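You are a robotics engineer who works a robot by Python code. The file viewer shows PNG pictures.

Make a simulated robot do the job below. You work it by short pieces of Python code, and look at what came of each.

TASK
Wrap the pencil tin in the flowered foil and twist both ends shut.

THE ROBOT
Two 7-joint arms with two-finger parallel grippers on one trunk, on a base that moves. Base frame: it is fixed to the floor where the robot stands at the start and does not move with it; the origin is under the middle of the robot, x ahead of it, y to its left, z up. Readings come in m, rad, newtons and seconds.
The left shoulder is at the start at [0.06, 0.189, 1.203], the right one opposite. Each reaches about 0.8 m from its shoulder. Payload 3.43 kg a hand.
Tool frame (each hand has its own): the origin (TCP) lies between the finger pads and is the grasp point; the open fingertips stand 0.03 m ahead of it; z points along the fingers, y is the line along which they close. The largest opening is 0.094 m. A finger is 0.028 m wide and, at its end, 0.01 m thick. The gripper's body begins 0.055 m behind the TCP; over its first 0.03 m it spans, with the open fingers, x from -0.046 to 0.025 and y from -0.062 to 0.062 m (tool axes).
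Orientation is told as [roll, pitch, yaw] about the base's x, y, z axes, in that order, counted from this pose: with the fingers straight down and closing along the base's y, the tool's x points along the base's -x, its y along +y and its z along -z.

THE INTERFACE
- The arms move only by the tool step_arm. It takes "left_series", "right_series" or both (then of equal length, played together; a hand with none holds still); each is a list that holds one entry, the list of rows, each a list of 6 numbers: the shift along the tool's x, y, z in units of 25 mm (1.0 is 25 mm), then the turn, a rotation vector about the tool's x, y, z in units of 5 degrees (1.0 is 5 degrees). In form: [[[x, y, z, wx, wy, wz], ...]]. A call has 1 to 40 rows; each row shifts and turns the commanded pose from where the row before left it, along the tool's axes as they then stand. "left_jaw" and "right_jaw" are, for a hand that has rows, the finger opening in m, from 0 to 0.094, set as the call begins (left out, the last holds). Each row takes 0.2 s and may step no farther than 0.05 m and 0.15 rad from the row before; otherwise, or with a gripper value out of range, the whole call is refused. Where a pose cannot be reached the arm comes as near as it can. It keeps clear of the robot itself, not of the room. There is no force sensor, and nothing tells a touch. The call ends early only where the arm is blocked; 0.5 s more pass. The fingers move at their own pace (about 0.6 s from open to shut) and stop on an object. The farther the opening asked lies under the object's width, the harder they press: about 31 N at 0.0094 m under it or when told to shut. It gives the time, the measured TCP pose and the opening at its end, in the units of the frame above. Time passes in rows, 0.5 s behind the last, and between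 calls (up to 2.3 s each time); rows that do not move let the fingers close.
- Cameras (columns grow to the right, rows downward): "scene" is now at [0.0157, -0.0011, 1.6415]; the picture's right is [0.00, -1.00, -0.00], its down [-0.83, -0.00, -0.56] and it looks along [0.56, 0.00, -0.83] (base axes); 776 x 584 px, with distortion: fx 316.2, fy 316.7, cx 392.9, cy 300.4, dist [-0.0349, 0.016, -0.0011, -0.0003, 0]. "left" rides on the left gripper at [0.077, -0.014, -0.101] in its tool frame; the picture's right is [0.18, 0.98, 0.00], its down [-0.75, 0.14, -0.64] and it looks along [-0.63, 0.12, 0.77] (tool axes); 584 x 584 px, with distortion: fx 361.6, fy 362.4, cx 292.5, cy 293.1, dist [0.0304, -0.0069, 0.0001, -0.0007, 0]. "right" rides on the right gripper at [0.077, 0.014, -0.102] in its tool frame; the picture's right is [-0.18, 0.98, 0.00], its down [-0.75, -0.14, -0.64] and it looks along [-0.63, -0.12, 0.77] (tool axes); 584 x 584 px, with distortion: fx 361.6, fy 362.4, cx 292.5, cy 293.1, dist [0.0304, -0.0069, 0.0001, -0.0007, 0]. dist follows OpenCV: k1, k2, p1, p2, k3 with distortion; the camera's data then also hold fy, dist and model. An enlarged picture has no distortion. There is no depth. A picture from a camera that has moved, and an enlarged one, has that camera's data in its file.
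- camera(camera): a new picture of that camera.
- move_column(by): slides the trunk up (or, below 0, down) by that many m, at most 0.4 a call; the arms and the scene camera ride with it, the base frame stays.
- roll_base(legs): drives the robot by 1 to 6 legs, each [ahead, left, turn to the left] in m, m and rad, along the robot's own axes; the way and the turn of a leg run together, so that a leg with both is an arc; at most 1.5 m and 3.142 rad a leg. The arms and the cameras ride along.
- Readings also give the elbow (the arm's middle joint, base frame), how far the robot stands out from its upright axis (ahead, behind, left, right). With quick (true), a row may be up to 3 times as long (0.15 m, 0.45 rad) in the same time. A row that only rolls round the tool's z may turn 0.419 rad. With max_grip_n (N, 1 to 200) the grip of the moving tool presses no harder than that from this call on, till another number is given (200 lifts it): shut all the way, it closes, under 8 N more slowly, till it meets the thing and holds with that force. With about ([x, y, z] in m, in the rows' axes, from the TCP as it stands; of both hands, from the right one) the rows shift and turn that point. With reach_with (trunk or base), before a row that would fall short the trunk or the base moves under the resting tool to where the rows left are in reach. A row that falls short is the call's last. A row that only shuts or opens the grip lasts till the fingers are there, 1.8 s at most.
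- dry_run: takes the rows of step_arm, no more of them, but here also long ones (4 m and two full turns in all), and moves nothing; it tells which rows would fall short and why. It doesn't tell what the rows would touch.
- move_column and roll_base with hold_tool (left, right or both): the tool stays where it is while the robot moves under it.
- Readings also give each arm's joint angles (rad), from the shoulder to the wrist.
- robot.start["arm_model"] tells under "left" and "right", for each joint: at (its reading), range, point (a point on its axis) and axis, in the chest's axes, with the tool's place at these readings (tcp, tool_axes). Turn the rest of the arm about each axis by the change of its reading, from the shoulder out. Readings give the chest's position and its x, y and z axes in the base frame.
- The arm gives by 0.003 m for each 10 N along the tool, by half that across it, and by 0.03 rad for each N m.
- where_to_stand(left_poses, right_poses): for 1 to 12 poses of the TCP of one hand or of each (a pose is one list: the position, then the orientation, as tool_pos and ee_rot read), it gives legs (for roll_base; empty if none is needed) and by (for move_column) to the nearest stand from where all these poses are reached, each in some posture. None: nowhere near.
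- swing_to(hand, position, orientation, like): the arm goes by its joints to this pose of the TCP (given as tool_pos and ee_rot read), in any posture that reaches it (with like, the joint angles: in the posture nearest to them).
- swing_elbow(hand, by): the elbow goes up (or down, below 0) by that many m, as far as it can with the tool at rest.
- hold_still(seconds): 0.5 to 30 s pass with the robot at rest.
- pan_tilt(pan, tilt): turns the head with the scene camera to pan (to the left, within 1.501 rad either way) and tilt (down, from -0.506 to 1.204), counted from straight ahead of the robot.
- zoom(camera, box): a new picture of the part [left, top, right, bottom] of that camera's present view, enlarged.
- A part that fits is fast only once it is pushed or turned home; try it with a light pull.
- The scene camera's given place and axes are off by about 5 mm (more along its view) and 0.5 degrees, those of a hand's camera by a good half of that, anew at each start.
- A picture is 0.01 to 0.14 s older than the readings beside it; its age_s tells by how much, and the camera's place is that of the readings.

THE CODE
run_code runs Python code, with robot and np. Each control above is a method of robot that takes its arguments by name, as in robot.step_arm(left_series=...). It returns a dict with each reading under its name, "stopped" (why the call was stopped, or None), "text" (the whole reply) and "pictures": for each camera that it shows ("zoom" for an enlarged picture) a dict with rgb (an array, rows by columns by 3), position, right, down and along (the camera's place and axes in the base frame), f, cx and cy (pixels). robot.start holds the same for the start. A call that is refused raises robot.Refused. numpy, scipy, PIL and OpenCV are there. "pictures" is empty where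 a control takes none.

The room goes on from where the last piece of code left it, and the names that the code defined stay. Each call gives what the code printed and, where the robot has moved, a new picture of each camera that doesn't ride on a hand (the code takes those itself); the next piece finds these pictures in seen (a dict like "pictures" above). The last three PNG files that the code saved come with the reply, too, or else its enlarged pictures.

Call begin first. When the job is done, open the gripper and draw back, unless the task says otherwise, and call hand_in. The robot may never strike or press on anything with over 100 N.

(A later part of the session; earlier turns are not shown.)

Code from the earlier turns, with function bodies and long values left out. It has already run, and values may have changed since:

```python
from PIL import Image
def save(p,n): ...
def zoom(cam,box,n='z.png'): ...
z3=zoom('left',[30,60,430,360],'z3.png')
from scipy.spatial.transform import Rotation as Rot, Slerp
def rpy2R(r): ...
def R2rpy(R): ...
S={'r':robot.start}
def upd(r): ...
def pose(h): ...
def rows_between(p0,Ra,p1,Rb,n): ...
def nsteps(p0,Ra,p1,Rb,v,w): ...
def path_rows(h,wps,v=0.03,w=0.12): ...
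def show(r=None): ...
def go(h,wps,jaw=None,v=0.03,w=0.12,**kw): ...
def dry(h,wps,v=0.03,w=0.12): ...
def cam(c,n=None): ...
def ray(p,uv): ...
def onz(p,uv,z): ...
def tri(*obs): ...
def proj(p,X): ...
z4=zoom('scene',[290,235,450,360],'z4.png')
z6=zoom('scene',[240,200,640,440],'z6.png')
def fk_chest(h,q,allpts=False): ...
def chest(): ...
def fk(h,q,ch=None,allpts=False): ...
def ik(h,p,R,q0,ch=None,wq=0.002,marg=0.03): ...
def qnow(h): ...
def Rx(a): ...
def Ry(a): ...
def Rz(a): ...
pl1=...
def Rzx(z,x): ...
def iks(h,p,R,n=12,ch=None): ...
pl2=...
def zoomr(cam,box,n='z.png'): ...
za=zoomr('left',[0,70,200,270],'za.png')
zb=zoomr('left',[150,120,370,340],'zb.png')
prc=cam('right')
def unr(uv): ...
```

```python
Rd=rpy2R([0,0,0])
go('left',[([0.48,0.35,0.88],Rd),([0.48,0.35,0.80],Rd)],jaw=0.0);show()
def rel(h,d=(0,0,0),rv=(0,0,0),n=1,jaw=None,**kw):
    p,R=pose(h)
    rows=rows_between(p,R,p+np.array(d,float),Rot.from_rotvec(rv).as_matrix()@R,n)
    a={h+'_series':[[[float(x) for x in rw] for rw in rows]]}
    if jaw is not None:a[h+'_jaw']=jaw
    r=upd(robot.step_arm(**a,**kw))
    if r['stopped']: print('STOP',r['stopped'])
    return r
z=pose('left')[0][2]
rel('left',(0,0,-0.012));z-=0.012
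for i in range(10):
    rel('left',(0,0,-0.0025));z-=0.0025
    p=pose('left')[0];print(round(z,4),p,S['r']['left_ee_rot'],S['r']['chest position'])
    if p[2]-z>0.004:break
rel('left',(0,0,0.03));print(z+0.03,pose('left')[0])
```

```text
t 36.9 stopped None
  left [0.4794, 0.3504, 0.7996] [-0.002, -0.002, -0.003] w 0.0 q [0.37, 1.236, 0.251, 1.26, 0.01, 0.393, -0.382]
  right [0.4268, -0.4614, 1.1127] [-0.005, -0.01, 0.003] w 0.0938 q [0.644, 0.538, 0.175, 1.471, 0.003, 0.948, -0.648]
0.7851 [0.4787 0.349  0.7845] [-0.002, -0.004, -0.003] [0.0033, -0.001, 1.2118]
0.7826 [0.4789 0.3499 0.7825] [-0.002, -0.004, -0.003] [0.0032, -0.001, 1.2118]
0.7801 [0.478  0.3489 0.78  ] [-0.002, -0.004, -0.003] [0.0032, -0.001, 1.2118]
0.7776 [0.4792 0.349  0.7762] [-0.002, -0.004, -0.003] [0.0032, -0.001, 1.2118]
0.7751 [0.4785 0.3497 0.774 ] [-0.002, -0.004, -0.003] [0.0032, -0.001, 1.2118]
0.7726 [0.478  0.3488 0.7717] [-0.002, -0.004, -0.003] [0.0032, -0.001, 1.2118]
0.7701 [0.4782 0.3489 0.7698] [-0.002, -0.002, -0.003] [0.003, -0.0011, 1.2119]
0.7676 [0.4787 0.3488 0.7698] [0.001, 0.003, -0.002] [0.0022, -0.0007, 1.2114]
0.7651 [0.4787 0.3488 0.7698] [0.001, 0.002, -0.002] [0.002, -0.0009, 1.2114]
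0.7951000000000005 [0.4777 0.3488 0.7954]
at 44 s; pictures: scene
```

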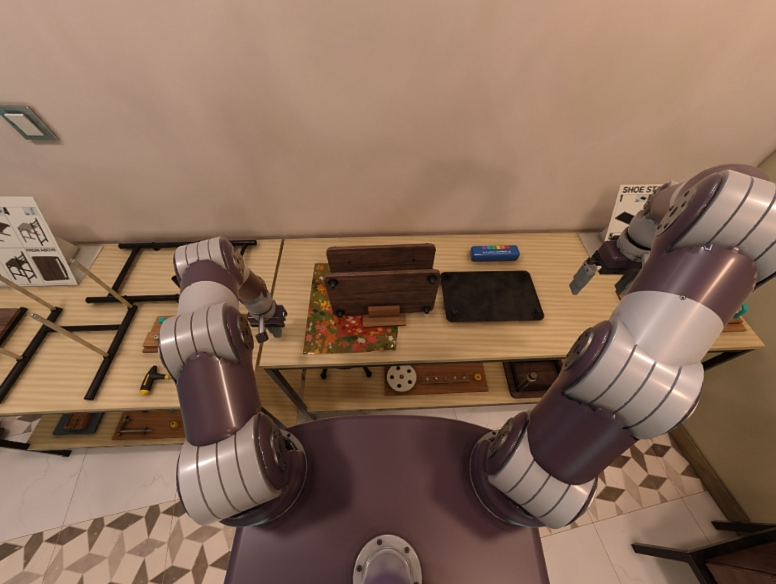

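```python
ZT=0.740
CMD={h:pose(h) for h in ['left','right']}
def sync(h=None):
    for k in ([h] if h else ['left','right']): CMD[k]=pose(k)
def plan(h,wps,v=0.03,w=0.12):
    p,R=CMD[h]; rows=[]; ps=[]
    for wp in wps:
        p1=np.array(wp[0],float) if wp[0] is not None else p; R1=wp[1] if wp[1] is not None else R
        n=wp[2] if len(wp)>2 else nsteps(p,R,p1,R1,v,w)
        rows+=rows_between(p,R,p1,R1,n)
        rv=Rot.from_matrix(R.T@R1).as_rotvec()
        ps+=[(p+(p1-p)*(i+1)/n,R@Rot.from_rotvec(rv*(i+1)/n).as_matrix()) for i in range(n)]
        p,R=p1,R1
    return [[float(x) for x in rw] for rw in rows],ps
STD=('clock','left_tool','left_ee','left_grip','left_joint','left_elbow','right_tool','right_ee','right_grip','right_joint','right_elbow','left joints allow','right joints allow','trunk travel','robot x','stands out','chest ','head pan')
def extra(r): return [l for l in r['text'].split('\n') if l.strip() and not l.startswith(STD)]
def go2(L=None,Rr=None,lj=None,rj=None,v=0.03,w=0.12,**kw):
    P={}
    if L is not None:P['left']=plan('left',L,v,w)
    if Rr is not None:P['right']=plan('right',Rr,v,w)
    n=max(len(x[0]) for x in P.values())
    for h in P:
        rows,ps=P[h]
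        while len(rows)<n: rows.append([0.]*6); ps.append(ps[-1])
    for i in range(0,n,40):
        a={h+'_series':[P[h][0][i:i+40]] for h in P}
        if i==0:
            if lj is not None:a['left_jaw']=lj
            if rj is not None:a['right_jaw']=rj
        r=upd(robot.step_arm(**a,**kw))
        ex=extra(r)
        for h in P: CMD[h]=P[h][1][min(i+40,n)-1]
        if ex or r['stopped']:
            print('!!',r['stopped'],ex)
            if r['stopped'] or any('short' in l for l in ex):
                for h in P: sync(h)
                r['bad']=True; return r
    r['bad']=False
    return r
def go(h,wps,jaw=None,**kw):
    return go2(L=wps,lj=jaw,**kw) if h=='left' else go2(Rr=wps,rj=jaw,**kw)
def rel(h,d=(0,0,0),rv=(0,0,0),n=None,jaw=None,**kw):
    p,R=CMD[h]; wp=(p+np.array(d,float),Rot.from_rotvec(rv).as_matrix()@R)
    return go(h,[wp+(n,) if n else wp],jaw,**kw)
def dry(h,wps,v=0.03,w=0.12):
    rows,_=plan(h,wps,v,w)
    r=robot.dry_run(**{h+'_series':[rows[:40]]}); print(h,len(rows),r['text']); return 'short' not in r['text']
def err(h):
    p,R=pose(h); return p-CMD[h][0], Rot.from_matrix(R@CMD[h][1].T).as_rotvec()
Rv=Rzx([0.45,0.45,-0.75],[0,0,-1])
wps=[([0.44,-0.2,0.95],Rv),([0.46,-0.07,0.83],Rv)]
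if dry('right',wps):
    go('right',wps);show()
    pr2=cam('right')
    zc=zoomr('right',[120,30,480,390],'zc.png')
```

```text
right 17 every row is in reach
t 48.4 stopped None
  left [0.4776, 0.3491, 0.7947] [-0.001, -0.001, -0.002] w 0.0 q [0.368, 1.21, 0.262, 1.278, 0.007, 0.391, -0.377]
  right [0.4634, -0.0717, 0.8276] [0.003, -0.7, 0.782] w 0.0938 q [-0.079, 0.529, 1.463, 0.915, 2.194, 0.541, -2.843]
at 48 s; pictures: scene, right.png, zc.png
```

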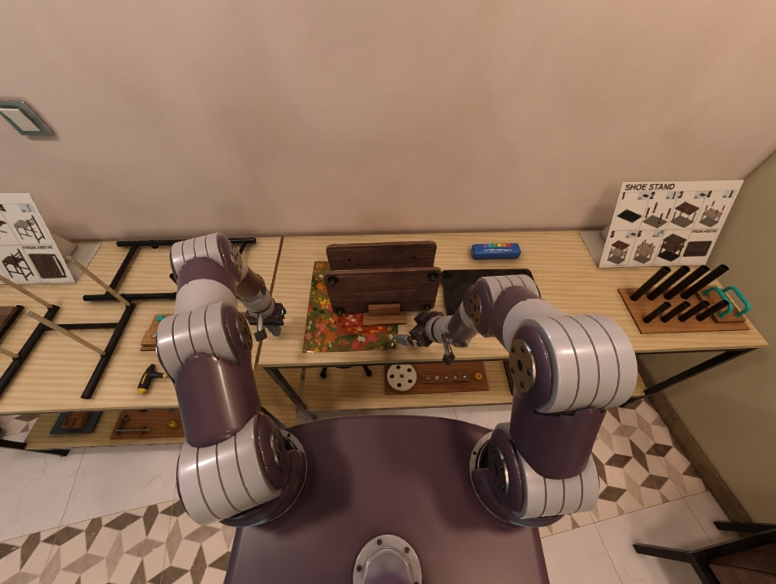

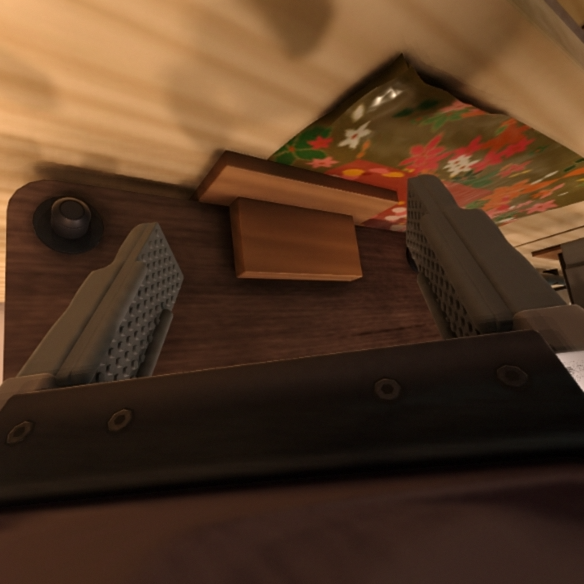

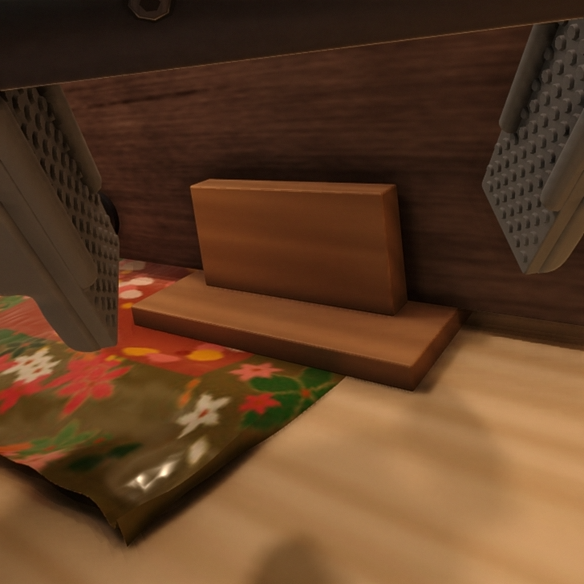

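```python
sync('left')
go('left',[([0.465,0.35,0.83],Rd),([0.47,0.11,0.83],Rd),([0.47,0.11,0.785],Rd)]);show()
b0=cam('right','b0.png')
for z in [0.776,0.773,0.771,0.7695]:
    go('left',[([0.47,0.11,z],Rd,1)]);print(z,pose('left')[0],err('left')[1])
go('left',[([0.455,0.11,0.7695],Rd,5)]);print(pose('left')[0],err('left'))
b1=cam('right','b1.png')
```

```text
t 51.6 stopped None
  left [0.472, 0.1089, 0.7849] [-0.001, -0.002, -0.004] w 0.0 q [-0.19, 1.157, 0.347, 1.347, 0.002, 0.288, 0.185]
  right [0.4625, -0.0707, 0.827] [0.002, -0.702, 0.781] w 0.0938 q [-0.079, 0.532, 1.461, 0.911, 2.194, 0.541, -2.843]
0.776 [0.4714 0.1093 0.7764] [-0.001 -0.002 -0.002]
0.773 [0.4714 0.1093 0.7738] [-0.001 -0.001 -0.002]
0.771 [0.4711 0.1112 0.7724] [-0.001 -0.001 -0.002]
0.7695 [0.471  0.1111 0.7722] [-0.001 -0.002 -0.002]
[0.4579 0.1098 0.7709] (array([ 0.0029, -0.0002,  0.0014]), array([-0.001, -0.004, -0.004]))
at 55 s; pictures: scene, b0.png, b1.png
```

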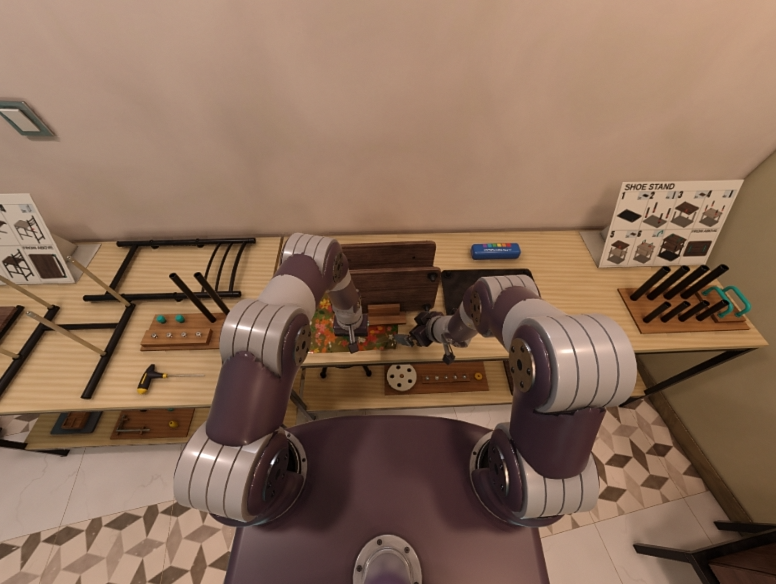

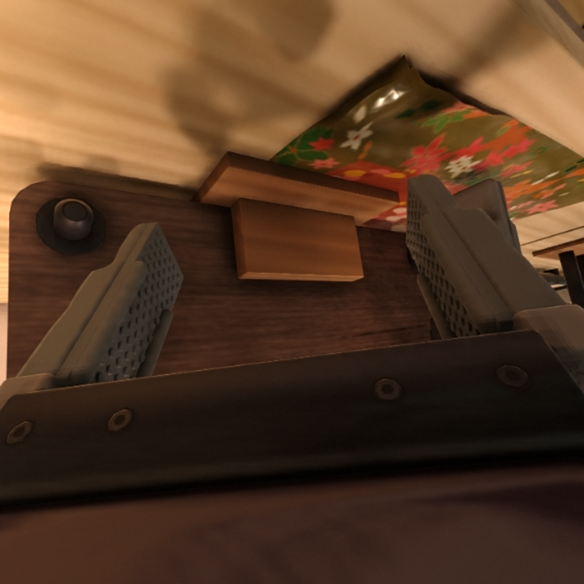

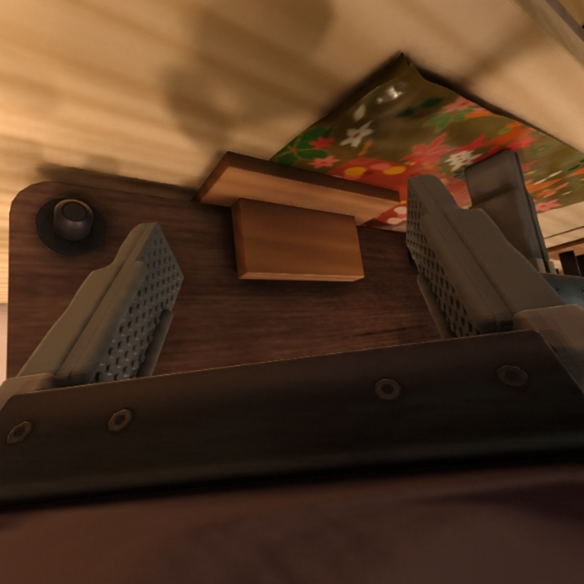

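```python
go('left',[([0.455,0.11,0.80],Rd),([0.47,0.2,0.86],Rd)],jaw=0.0)
b2=cam('right','b2.png')
zc=zoomr('right',[270,20,584,334],'zc.png')
z7=zoom('scene',[295,290,415,380],'z7.png')
```

```text
at 60 s; pictures: scene, b2.png, zc.png, z7.png
```

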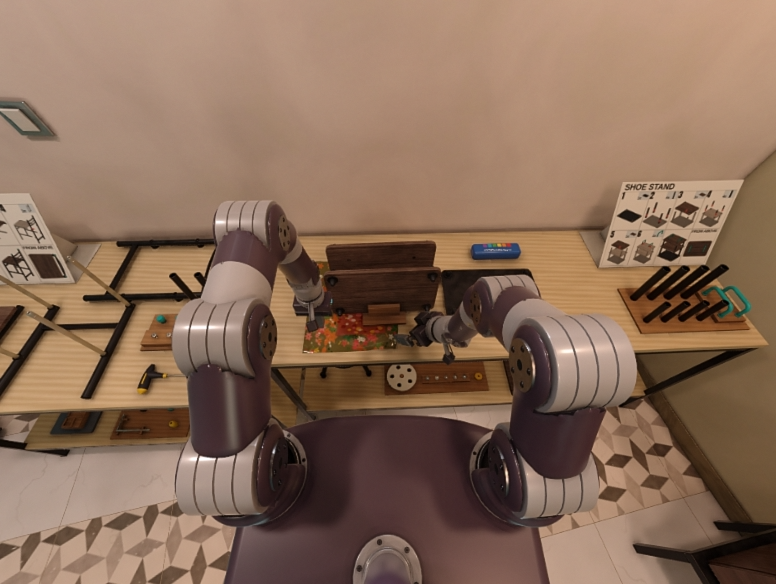

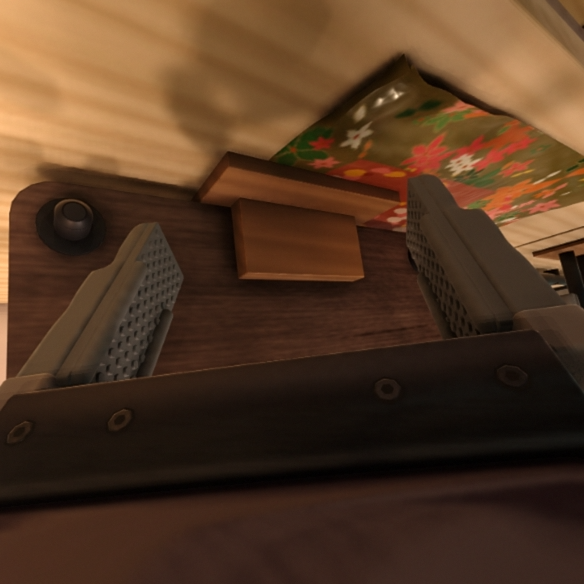

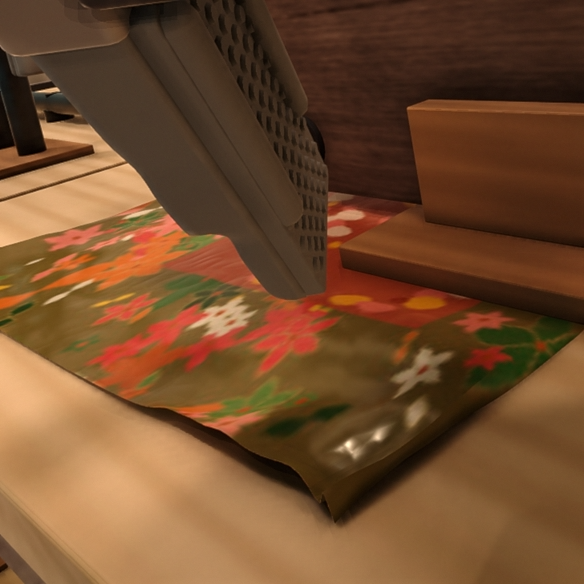

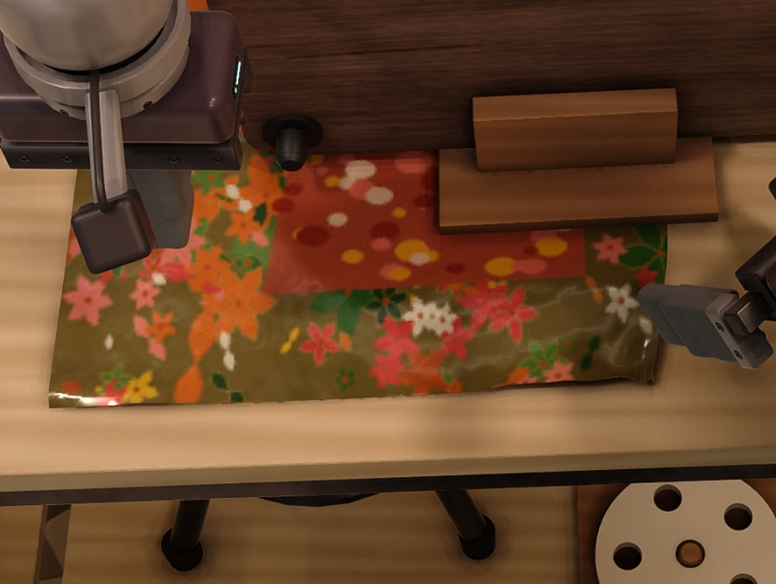

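```python
go('right',[([0.44,-0.2,0.95],None),([0.36,-0.38,1.02],Rd)])
Rv=Rzx([0.3,-0.25,-0.9],[0,1,0])
wps=[([0.47,0.30,0.95],Rd),([0.645,0.25,0.88],Rv)]
print(Rv)
for q in iks('left',[0.645,0.25,0.88],Rv): print(q)
wps=[([0.47,0.32,0.95],Rd),([0.645,0.30,0.88],Rv)]
if dry('left',wps):
    go('left',wps,jaw=0.094);show()
    pl3=cam('left')
```

```text
[[ 0.0806  0.9487  0.3058]
 [ 0.967  -0.     -0.2548]
 [-0.2417  0.3162 -0.9174]]
[ 0.2145  1.3667 -0.0293  1.0183 -2.5567 -0.606   0.8582]
[ 0.2143  1.2708  0.1986  0.8553  0.5601  0.6323 -2.2531]
[ 0.2142  1.2337  0.3003  0.7692 -2.5972 -0.6508  0.9079]
left 19 every row is in reach
t 69.2 stopped None
  left [0.6459, 0.3007, 0.8791] [0.325, -0.246, -1.658] w 0.094 q [0.304, 1.344, 0.164, 0.738, 0.518, 0.742, -2.281]
  right [0.3633, -0.3802, 1.019] [-0.005, 0.004, 0.002] w 0.0938 q [0.565, 0.461, 0.202, 1.981, -0.005, 0.496, -0.562]
at 69 s; pictures: scene, left.png
```

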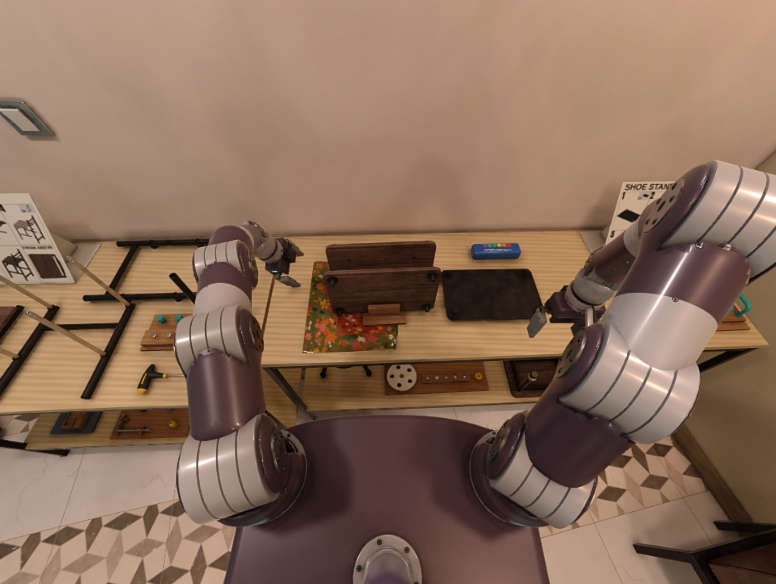

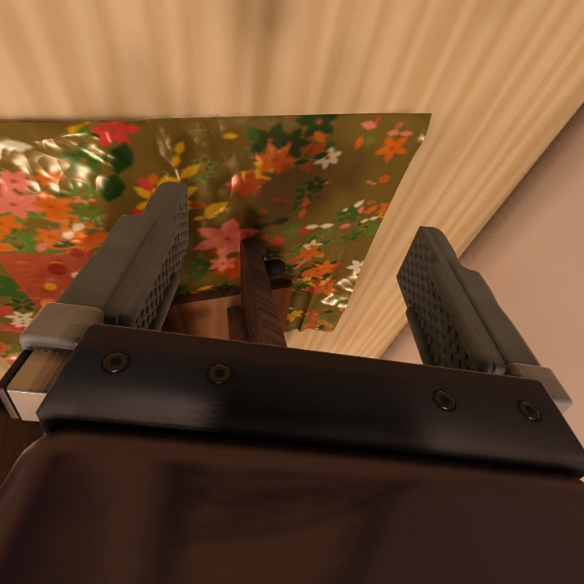

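```python
zd=zoomr('left',[160,170,390,400],'zd.png')
Rv=Rzx([0.45,-0.3,-0.85],[0,1,0])
wps=[([0.73,0.28,0.87],Rv)]
if dry('left',wps):
    go('left',wps);show()
    pl4=cam('left')
    ze=zoomr('left',[160,140,410,390],'ze.png')
```

```text
left 3 left hand would fall short: row 2, 3 (row 2: the arm is stretched; short by 0.009 m and 0.017 rad; no clear posture reaches the last pose from here; it does with the base 0.1 m ahead and 0.0 to the left; with reach_with the robot looks for a place from which the rows are in reach)
at 69 s; pictures: scene, zd.png
```

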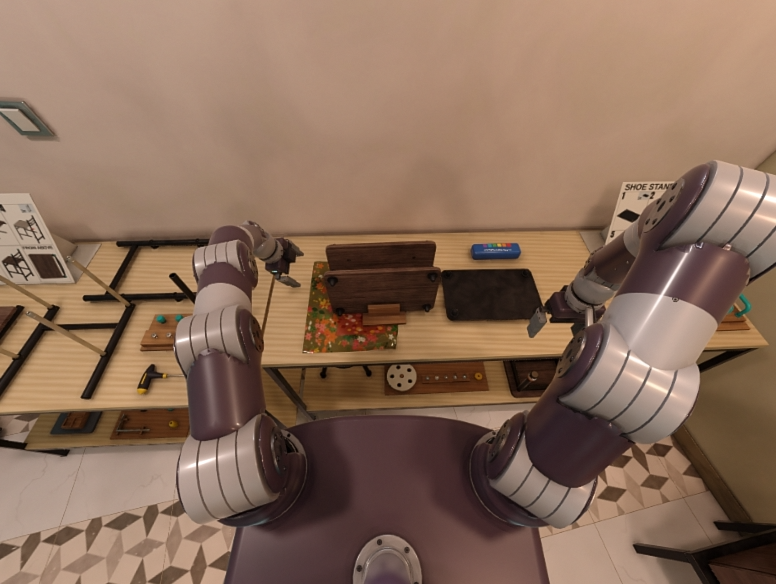

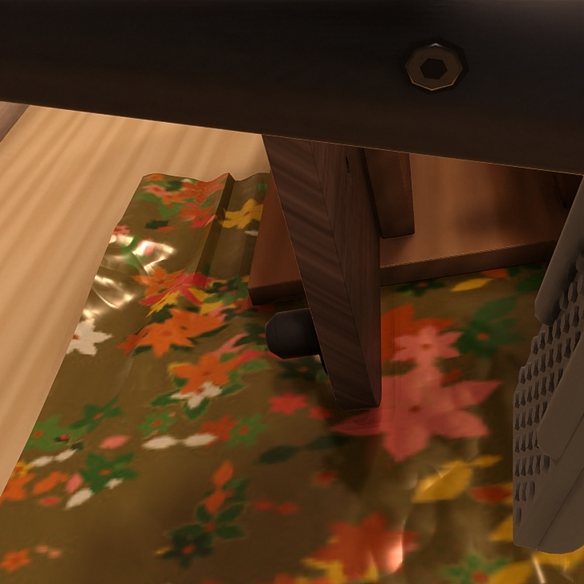

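```python
for n,uv in dict(fl=(431,114),e1=(200,118),e2=(0,121),fr=(333,332)).items(): print(n,onz(pl3,uv,0.741))
print('base back left bottom',onz(zd,unr((250,305)),0.741),'base left edge',onz(zd,unr((550,255)),0.741))
print('far board bottom corner',tri((zd,unr((378,406))),(zb,unr((175,335)))))
for n,uv in dict(a=(176,200),b=(186,75),c=(718,180),d=(697,55)).items():
    o,d=ray(z4,uv); x=0.575 if n in 'ac' else 0.67; print(n,o+d*(x-o[0])/d[0])
for n,uv in dict(nl=(50,407),nr=(653,383)).items(): print(n,onz(z7,uv,0.741))
print(onz(z3,(543,192),0.741),onz(z3,(52,119),0.741))
```

```text
fl [0.7909 0.2812 0.741 ]
e1 [0.6321 0.2754 0.741 ]
e2 [0.5319 0.2706 0.741 ]
fr [ 0.8101 -0.0452  0.741 ]
base back left bottom [0.7205 0.0991 0.741 ] base left edge [0.6002 0.0887 0.741 ]
far board bottom corner (array([0.6599, 0.1838, 0.7528]), [0.0024, 0.0024])
a [0.575  0.1951 0.9369]
b [0.67   0.1989 0.9458]
c [ 0.575  -0.1328  0.9564]
d [ 0.67   -0.1266  0.9643]
nl [0.4304 0.2795 0.741 ]
nr [ 0.443  -0.0095  0.741 ]
[0.4215 0.2715 0.741 ] [ 0.4344 -0.0129  0.741 ]
at 69 s; pictures: none, as the robot has not moved
```

```python
Rp=rpy2R([0,0,-np.pi/2+0.05])
wps=[([0.60,0.29,0.84],Rp),([0.595,0.258,0.80],Rp),([0.595,0.258,0.772],Rp),([0.595,0.38,0.78],Rp)]
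if dry('left',wps):
    go('left',wps[:2],jaw=0.045);show();print(err('left'))
    p=cam('left')
```

```text
left 12 left hand would fall short: row 10, 11, 12 (row 10: joint 6 at its end (1 is at the shoulder); short by 0.013 m and 0.0 rad; no clear posture reaches the last pose from here; it does with the base 0.1 m ahead and 0.0 to the left; it does with the tool turned by [0.384, -0.349, 0.0] rad about the base axes; with reach_with the robot looks for a place from which the rows are in reach)
at 69 s; pictures: scene
```

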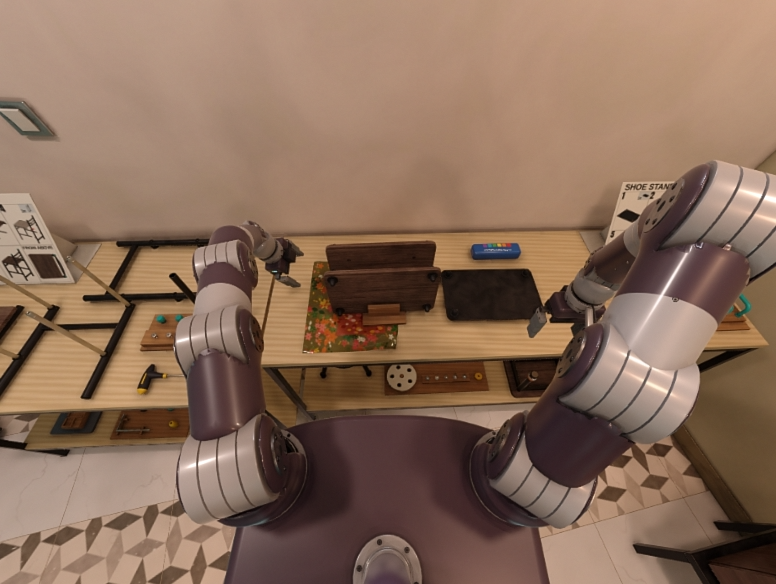

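```python
go('left',[([0.52,0.32,0.90],Rp)])
r=upd(robot.roll_base(legs=[[0.08,0.0,0.0]]));print(r['text']);sync()
```

```text
clock: 72.3
left_tool_pos: [0.5997, 0.3206, 0.9006]
left_ee_rot: [0.003, -0.002, -1.52]
left_gripper_width: 0.094
left_joint angles: [0.279, 0.937, 0.351, 1.227, 0.007, 0.623, -1.805]
left_elbow: [0.4173, 0.2707, 1.3032]
right_tool_pos: [0.4411, -0.3794, 1.0194]
right_ee_rot: [-0.005, 0.002, 0.002]
right_gripper_width: 0.0938
right_joint angles: [0.565, 0.459, 0.202, 1.981, -0.005, 0.496, -0.562]
right_elbow: [0.3033, -0.2951, 1.4457]
trunk travel left (down, up): [-0.772, 0.218]
robot x, y, heading: [0.0776, 0.0004, -0.003]
stands out: [0.583, 0.235, 0.424, 0.442]
chest position: [0.0797, -0.0007, 1.2003]
chest axes: [[1.0, 0.0, -0.0013], [0.0, 1.0, 0.0001], [0.0013, -0.0001, 1.0]]
head pan, tilt: [0.0, 0.972]
at 72 s; pictures: scene
```

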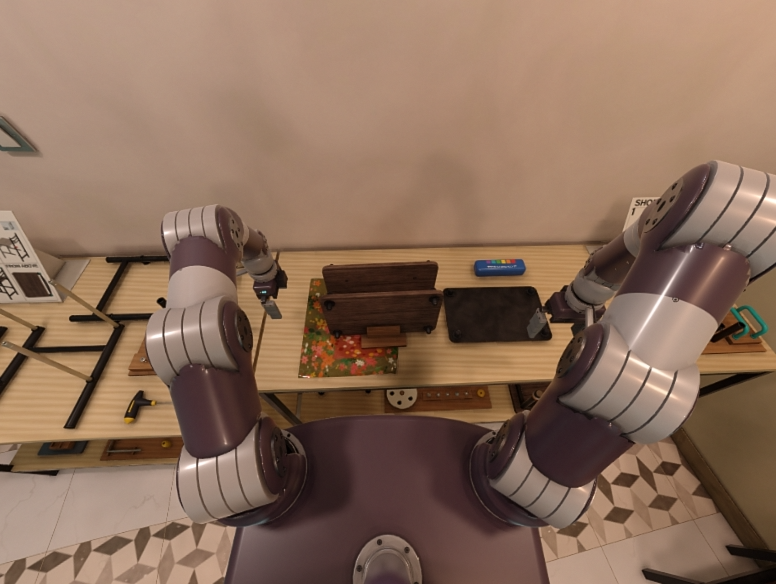

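```python
Rp=Rx(-0.04)@rpy2R([0,0,-np.pi/2+0.05])
wps=[([0.605,0.275,0.84],Rp),([0.605,0.26,0.79],Rp)]
if dry('left',wps):
    go('left',wps,jaw=0.04);show();print(err('left'))
    p=cam('left')
    z=zoom('scene',[250,250,410,370])
```

```text
left 5 every row is in reach
t 73.7 stopped None
  left [0.6063, 0.2591, 0.7888] [-0.007, -0.042, -1.518] w 0.0399 q [0.168, 1.239, 0.356, 1.03, 0.082, 0.524, -1.756]
  right [0.4427, -0.3797, 1.0187] [-0.005, 0.004, 0.002] w 0.0938 q [0.565, 0.461, 0.202, 1.981, -0.005, 0.497, -0.56]
(array([ 0.0013, -0.0009, -0.0012]), array([-0.0023,  0.0049,  0.0026]))
at 74 s; pictures: scene, left.png, z.png
```

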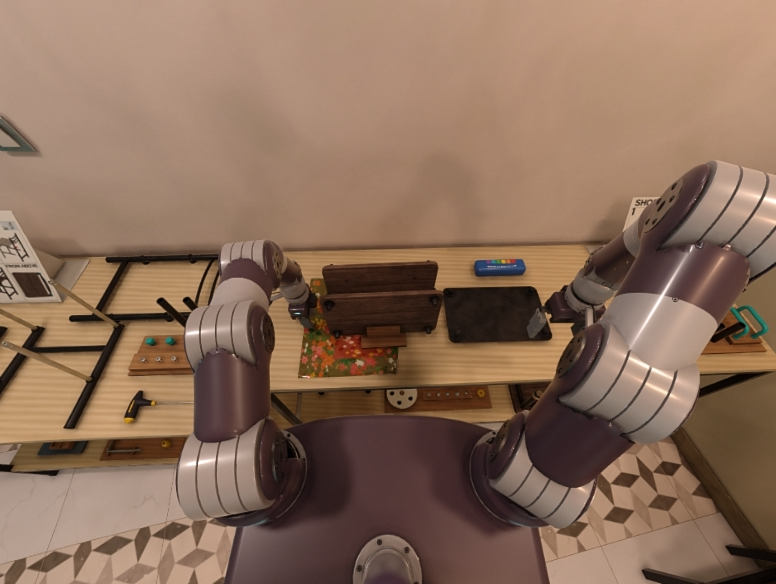

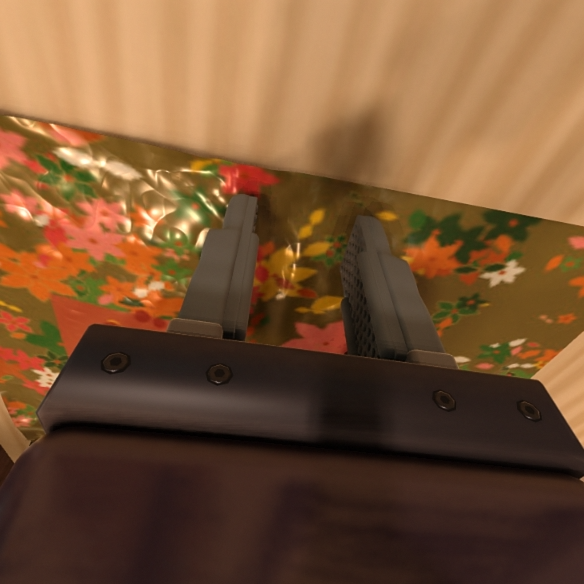

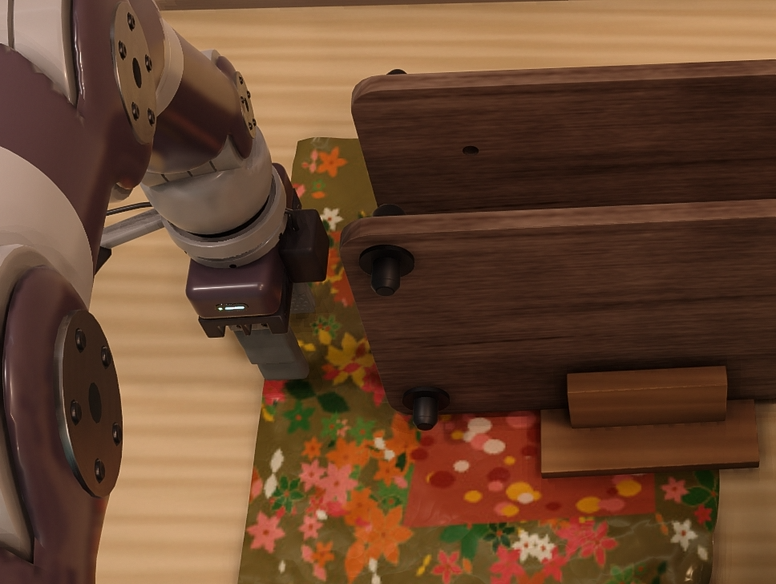

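```python
def hold(h,n=3,jaw=None,**kw): return go(h,[(None,None,n)],jaw,**kw)
for z in [0.776,0.773,0.771]:
    go('left',[([0.605,0.258,z],Rp,2)]);print(z,pose('left')[0],err('left')[1])
hold('left',4,0.02);print(S['r']['left_gripper_width'],pose('left')[0])
p=cam('left','a.png')
hold('left',4,0.0);print(S['r']['left_gripper_width'],pose('left')[0])
p=cam('left','b.png')
```

```text
0.776 [0.6051 0.2577 0.776 ] [-0.003  -0.0002  0.0028]
0.773 [0.6052 0.257  0.772 ] [-0.003  -0.0002  0.0028]
0.771 [0.6071 0.2558 0.7699] [-0.003  -0.0002  0.0028]
0.02 [0.6065 0.257  0.772 ]
0.0018 [0.6063 0.2569 0.772 ]
at 84 s; pictures: scene, a.png, b.png
```

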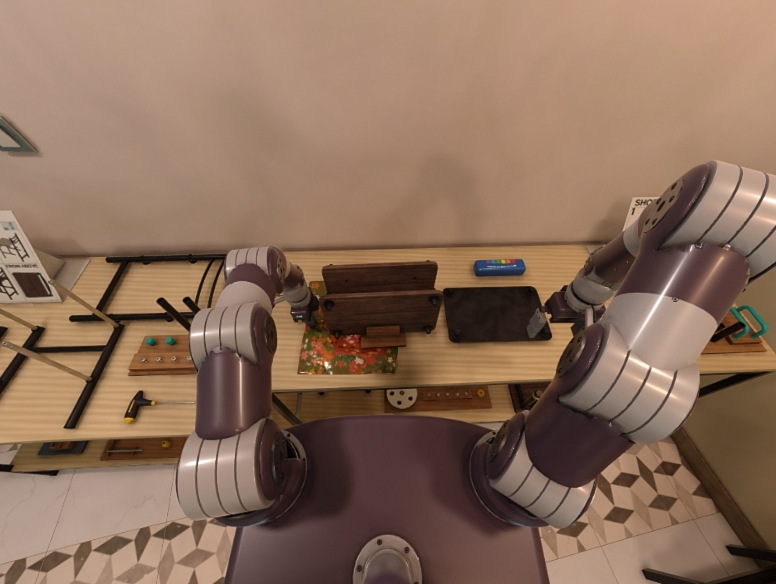

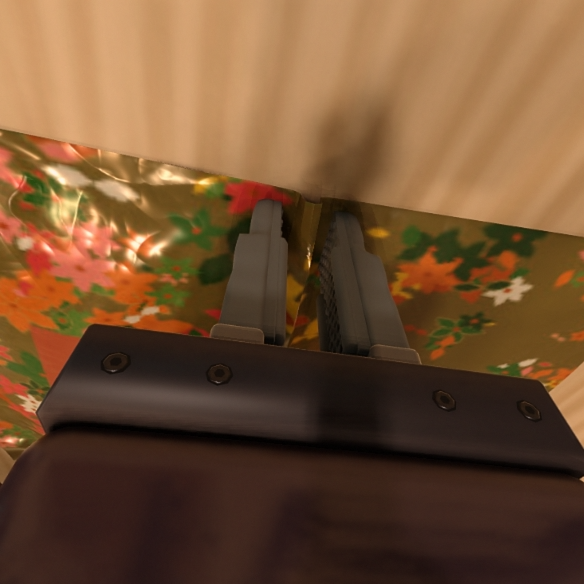

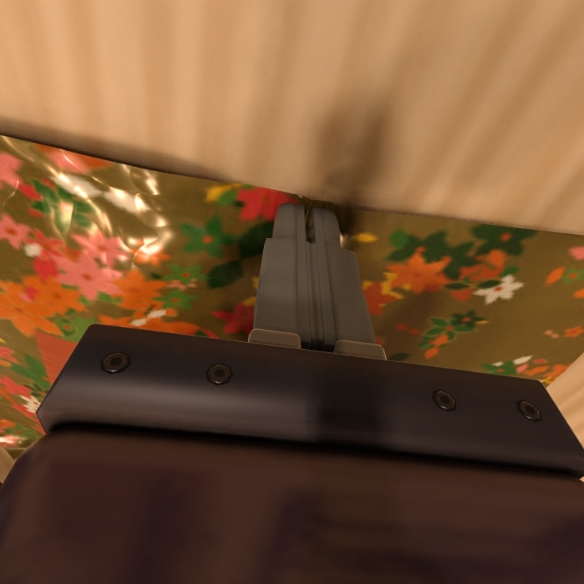

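```python
BOX=[270,250,450,385]
s0=zoom('scene',BOX,'s0.png')
rel('left',(0,0,0.004),n=2);print(err('left'))
for i in range(3):
    rel('left',(0,0.004,0),n=2);print(err('left'),S['r']['left_gripper_width'])
s1=zoom('scene',BOX,'s1.png')
p=cam('left','b.png')
```

```text
(array([ 0.001 , -0.0022, -0.0017]), array([-0.002 , -0.0011,  0.0048]))
(array([ 0.0023, -0.0018,  0.0004]), array([-0.002 , -0.0011,  0.0048])) 0.0018
(array([ 0.0002, -0.0013,  0.001 ]), array([-0.002 , -0.0011,  0.0048])) 0.0018
(array([ 0.0008, -0.0017, -0.0007]), array([-0.002 , -0.0011,  0.0058])) 0.0018
at 90 s; pictures: scene, s0.png, s1.png, b.png
```

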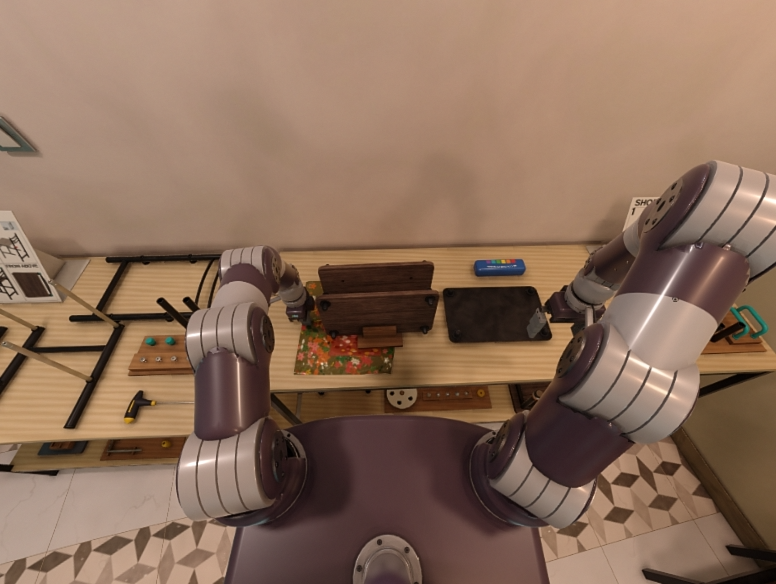

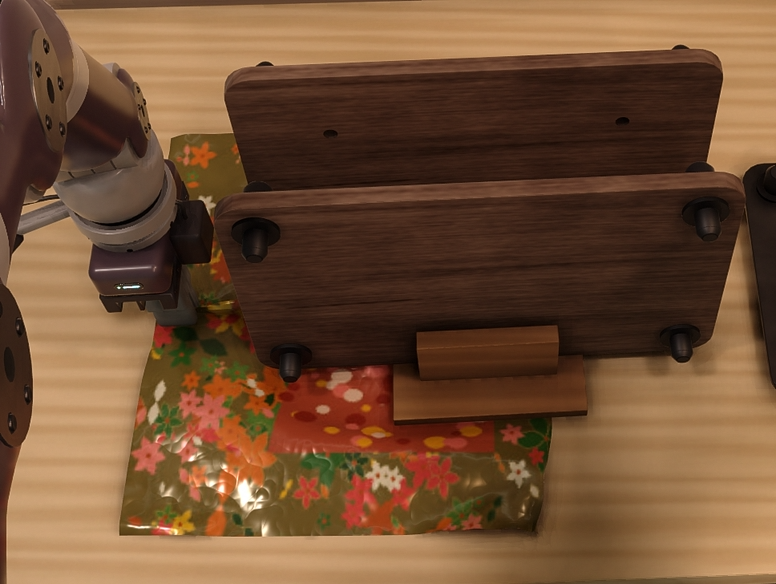

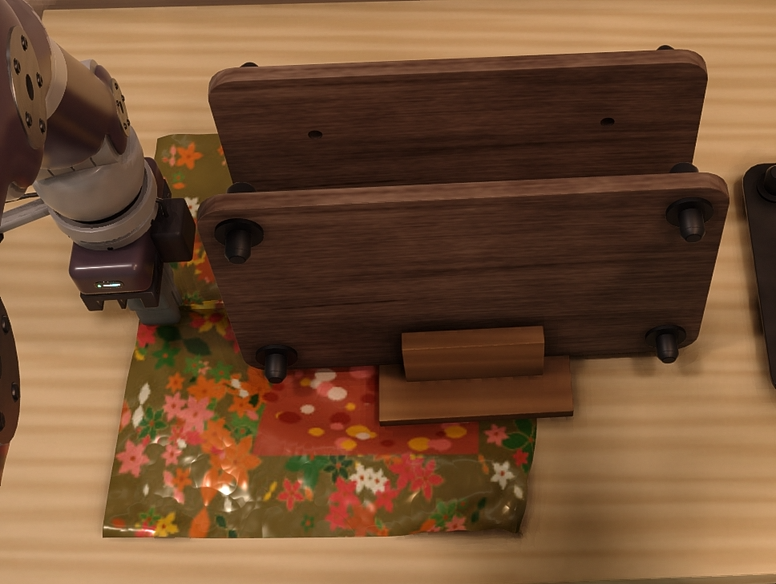

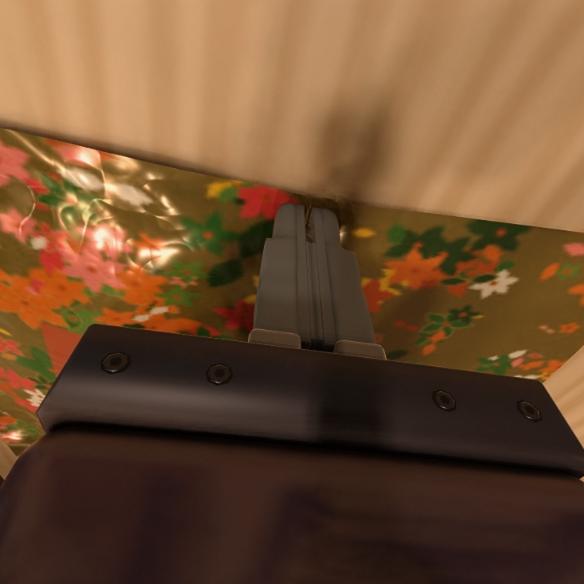

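```python
Rb=rpy2R([0,0,np.pi/2+0.055])
wps=[([0.50,-0.2,1.05],Rb),([0.58,0.0,1.02],Rb)]
if dry('right',wps):
    go('right',wps,jaw=0.06);show();print(err('right'))
    pb1=cam('right')
```

```text
right 22 every row is in reach
t 95.8 stopped None
  left [0.6069, 0.2685, 0.7742] [-0.001, -0.041, -1.519] w 0.0018 q [0.188, 1.292, 0.346, 0.986, 0.08, 0.525, -1.777]
  right [0.5817, -0.001, 1.02] [-0.002, 0.0, 1.626] w 0.0602 q [-0.401, 0.787, 0.089, 1.452, 0.0, 0.81, -1.223]
(array([ 0.0017, -0.001 ,  0.    ]), array([ 0.0001, -0.002 ,  0.0002]))
at 96 s; pictures: scene, right.png
```

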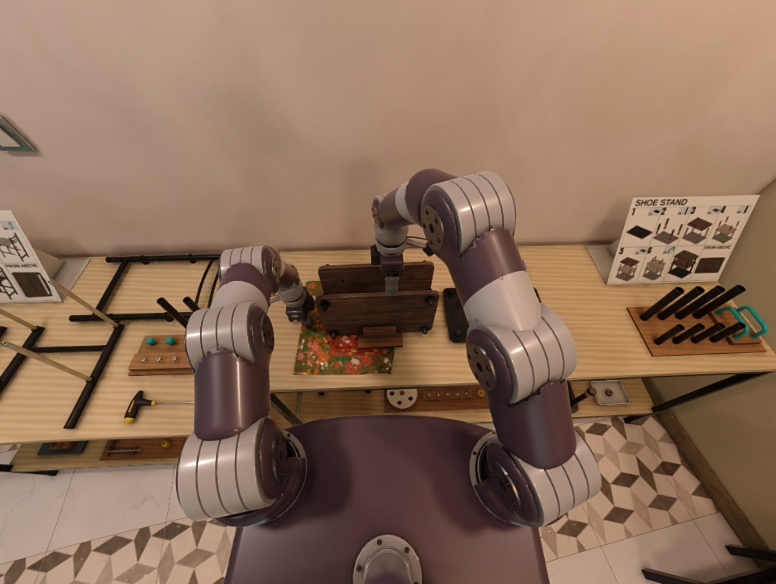

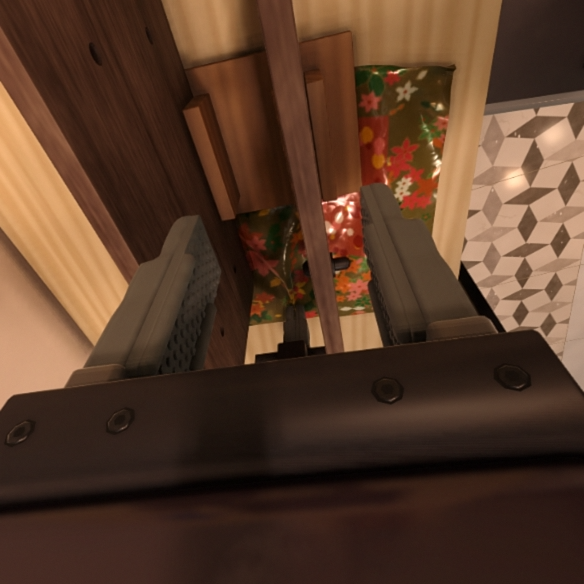

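```python
def plane_of(p,a,b):
    o,d1=ray(p,a);_,d2=ray(p,b);n=np.cross(d1,d2);return o,n/np.linalg.norm(n)
def hit(p,uv,pl):
    o,d=ray(p,uv);return o+d*((pl[0]-o)@pl[1])/(d@pl[1])
plb=plane_of(pb1,(259,5),(325,345)); plf=plane_of(pb1,(291,5),(343,345))
print('back',hit(s1,(260,190),plb),hit(s1,(680,174),plb))
print('front',hit(s1,(260,203),plf),hit(s1,(680,186),plf))
for uv in [(259,5),(325,345),(291,5),(343,345)]: print(onz(pb1,uv,0.95))
print(onz(pb1,(351,31),0.751),onz(pb1,(187,70),0.751))
```

```text
back [0.5681 0.1621 0.974 ] [ 0.5835 -0.0921  0.9691]
front [0.5572 0.1605 0.9759] [ 0.5733 -0.0913  0.9708]
[ 0.584  -0.0751  0.95  ]
[0.573  0.1124 0.95  ]
[ 0.5724 -0.0736  0.95  ]
[0.5605 0.114  0.95  ]
[ 0.5276 -0.0442  0.751 ] [ 0.6702 -0.0348  0.751 ]
at 96 s; pictures: none, as the robot has not moved
```

```python
Rb=rpy2R([0,0,np.pi/2+0.06])
go('right',[([0.571,0.04,1.01],Rb),([0.571,0.04,0.935],Rb)],jaw=0.045,v=0.02);print(err('right'))
hold('right',5,0.0);show();print(err('right'))
s0=zoom('scene',BOX,'s0.png'); pa=cam('right','a.png')
rel('right',(0,0,0.008),n=4);print(err('right'),S['r']['right_gripper_width'])
s1=zoom('scene',BOX,'s1.png'); pb=cam('right','b.png')
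Image.fromarray(np.hstack([pa['rgb'],pb['rgb']])).save('ab.png');save(s0,'s0.png');save(s1,'s1.png')
```

```text
(array([-0.0002, -0.0005,  0.0007]), array([ 0.    ,  0.    , -0.0048]))
t 100.6 stopped None
  left [0.6069, 0.2689, 0.7742] [-0.002, -0.039, -1.517] w 0.0019 q [0.188, 1.292, 0.346, 0.986, 0.079, 0.524, -1.775]
  right [0.5712, 0.0398, 0.9343] [0.005, 0.002, 1.632] w 0.0167 q [-0.485, 0.972, 0.141, 1.344, 0.002, 0.688, -1.148]
(array([ 0.0002, -0.0002, -0.0007]), array([-0.0023,  0.0049,  0.0012]))
(array([ 0.0012, -0.0005, -0.0012]), array([-0.0023,  0.0049,  0.0032])) 0.0167
at 104 s; pictures: scene, ab.png, s0.png, s1.png
```

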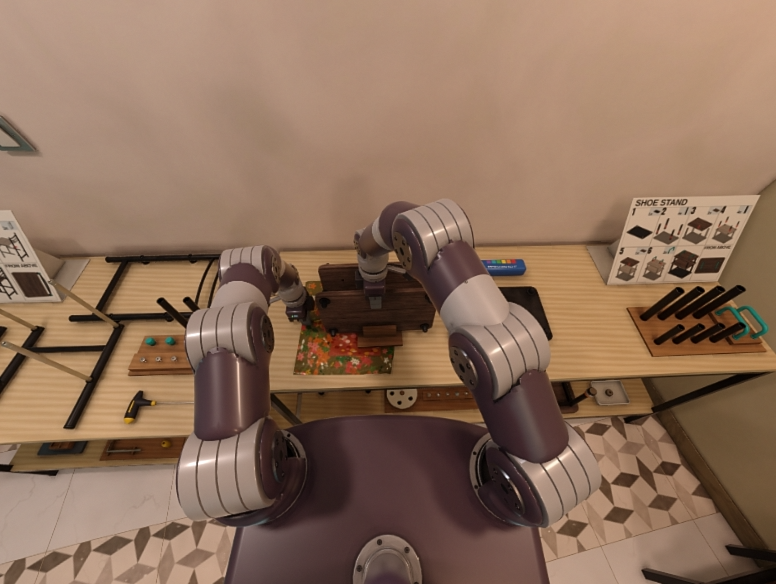

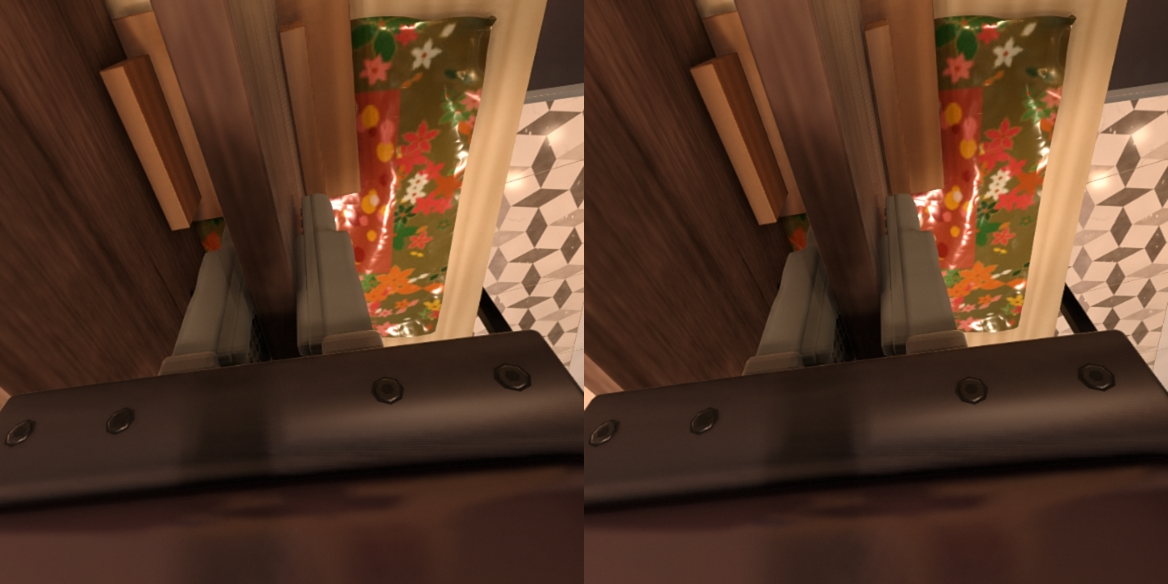

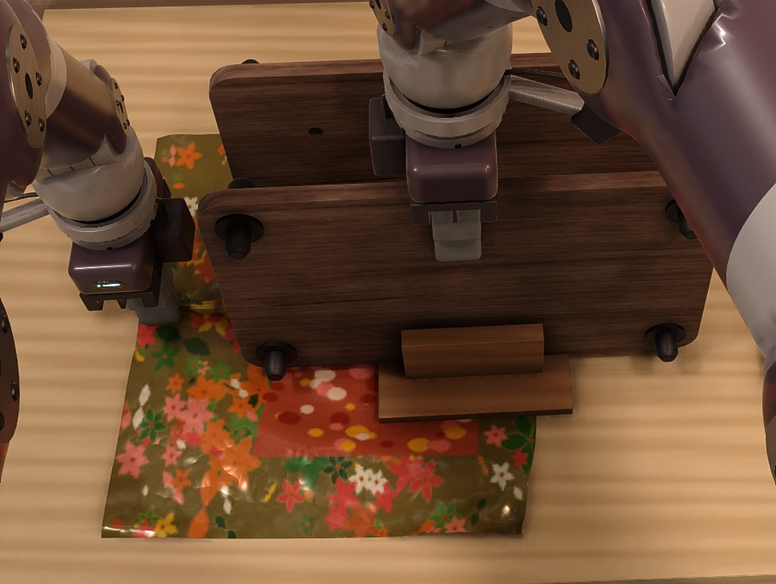

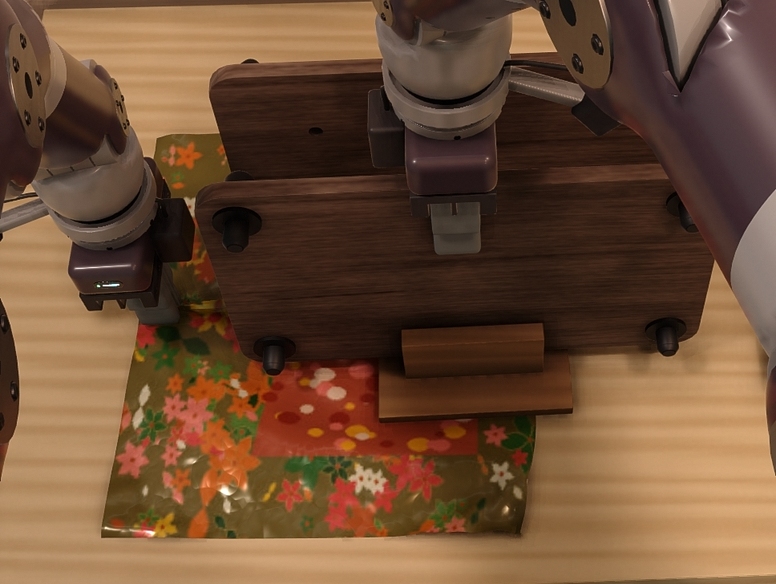

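```python
sc=seen['scene']
for n,uv in dict(tbl_fl=(252,392),tbl_bl=(273,253),wood=(193,372),frame=(215,316)).items(): print(n,onz(sc,uv,0.741))
Pb0,Rb0=CMD['right'][0].copy(),CMD['right'][1].copy()
ay=Rz(0.06)@np.array([0,1.,0])
piv=np.array([0.571,0.04,0.78])
def tiltb(th,dz=0,d=(0,0,0)):
    Q=Rot.from_rotvec(ay*th).as_matrix(); return (piv+Q@(Pb0-piv)+[0,0,dz]+np.array(d),Q@Rb0)
pa=cam('right','a.png')
for th in [-0.025,-0.05,-0.075]:
    go('right',[tiltb(th)+(3,)]);print(th,err('right'),S['r']['right_gripper_width'])
    if abs(err('right')[1][1])>0.025 or S['r']['right_gripper_width']>0.0185:break
s1=zoom('scene',BOX,'s1.png'); pb=cam('right','b.png')
```

```text
tbl_fl [0.3868 0.4075 0.741 ]
tbl_bl [0.9253 0.4605 0.741 ]
wood [0.446  0.6012 0.741 ]
frame [0.6427 0.5959 0.741 ]
-0.025 (array([ 0.0009, -0.001 , -0.0005]), array([-0.0021,  0.0009,  0.0012])) 0.0167
-0.05 (array([ 0.0006, -0.0007,  0.0001]), array([-0.003 ,  0.0168,  0.0002])) 0.0167
-0.075 (array([-0.0014,  0.0004, -0.001 ]), array([-0.0015,  0.025 ,  0.0002])) 0.0167
at 110 s; pictures: scene, a.png, s1.png, b.png
```

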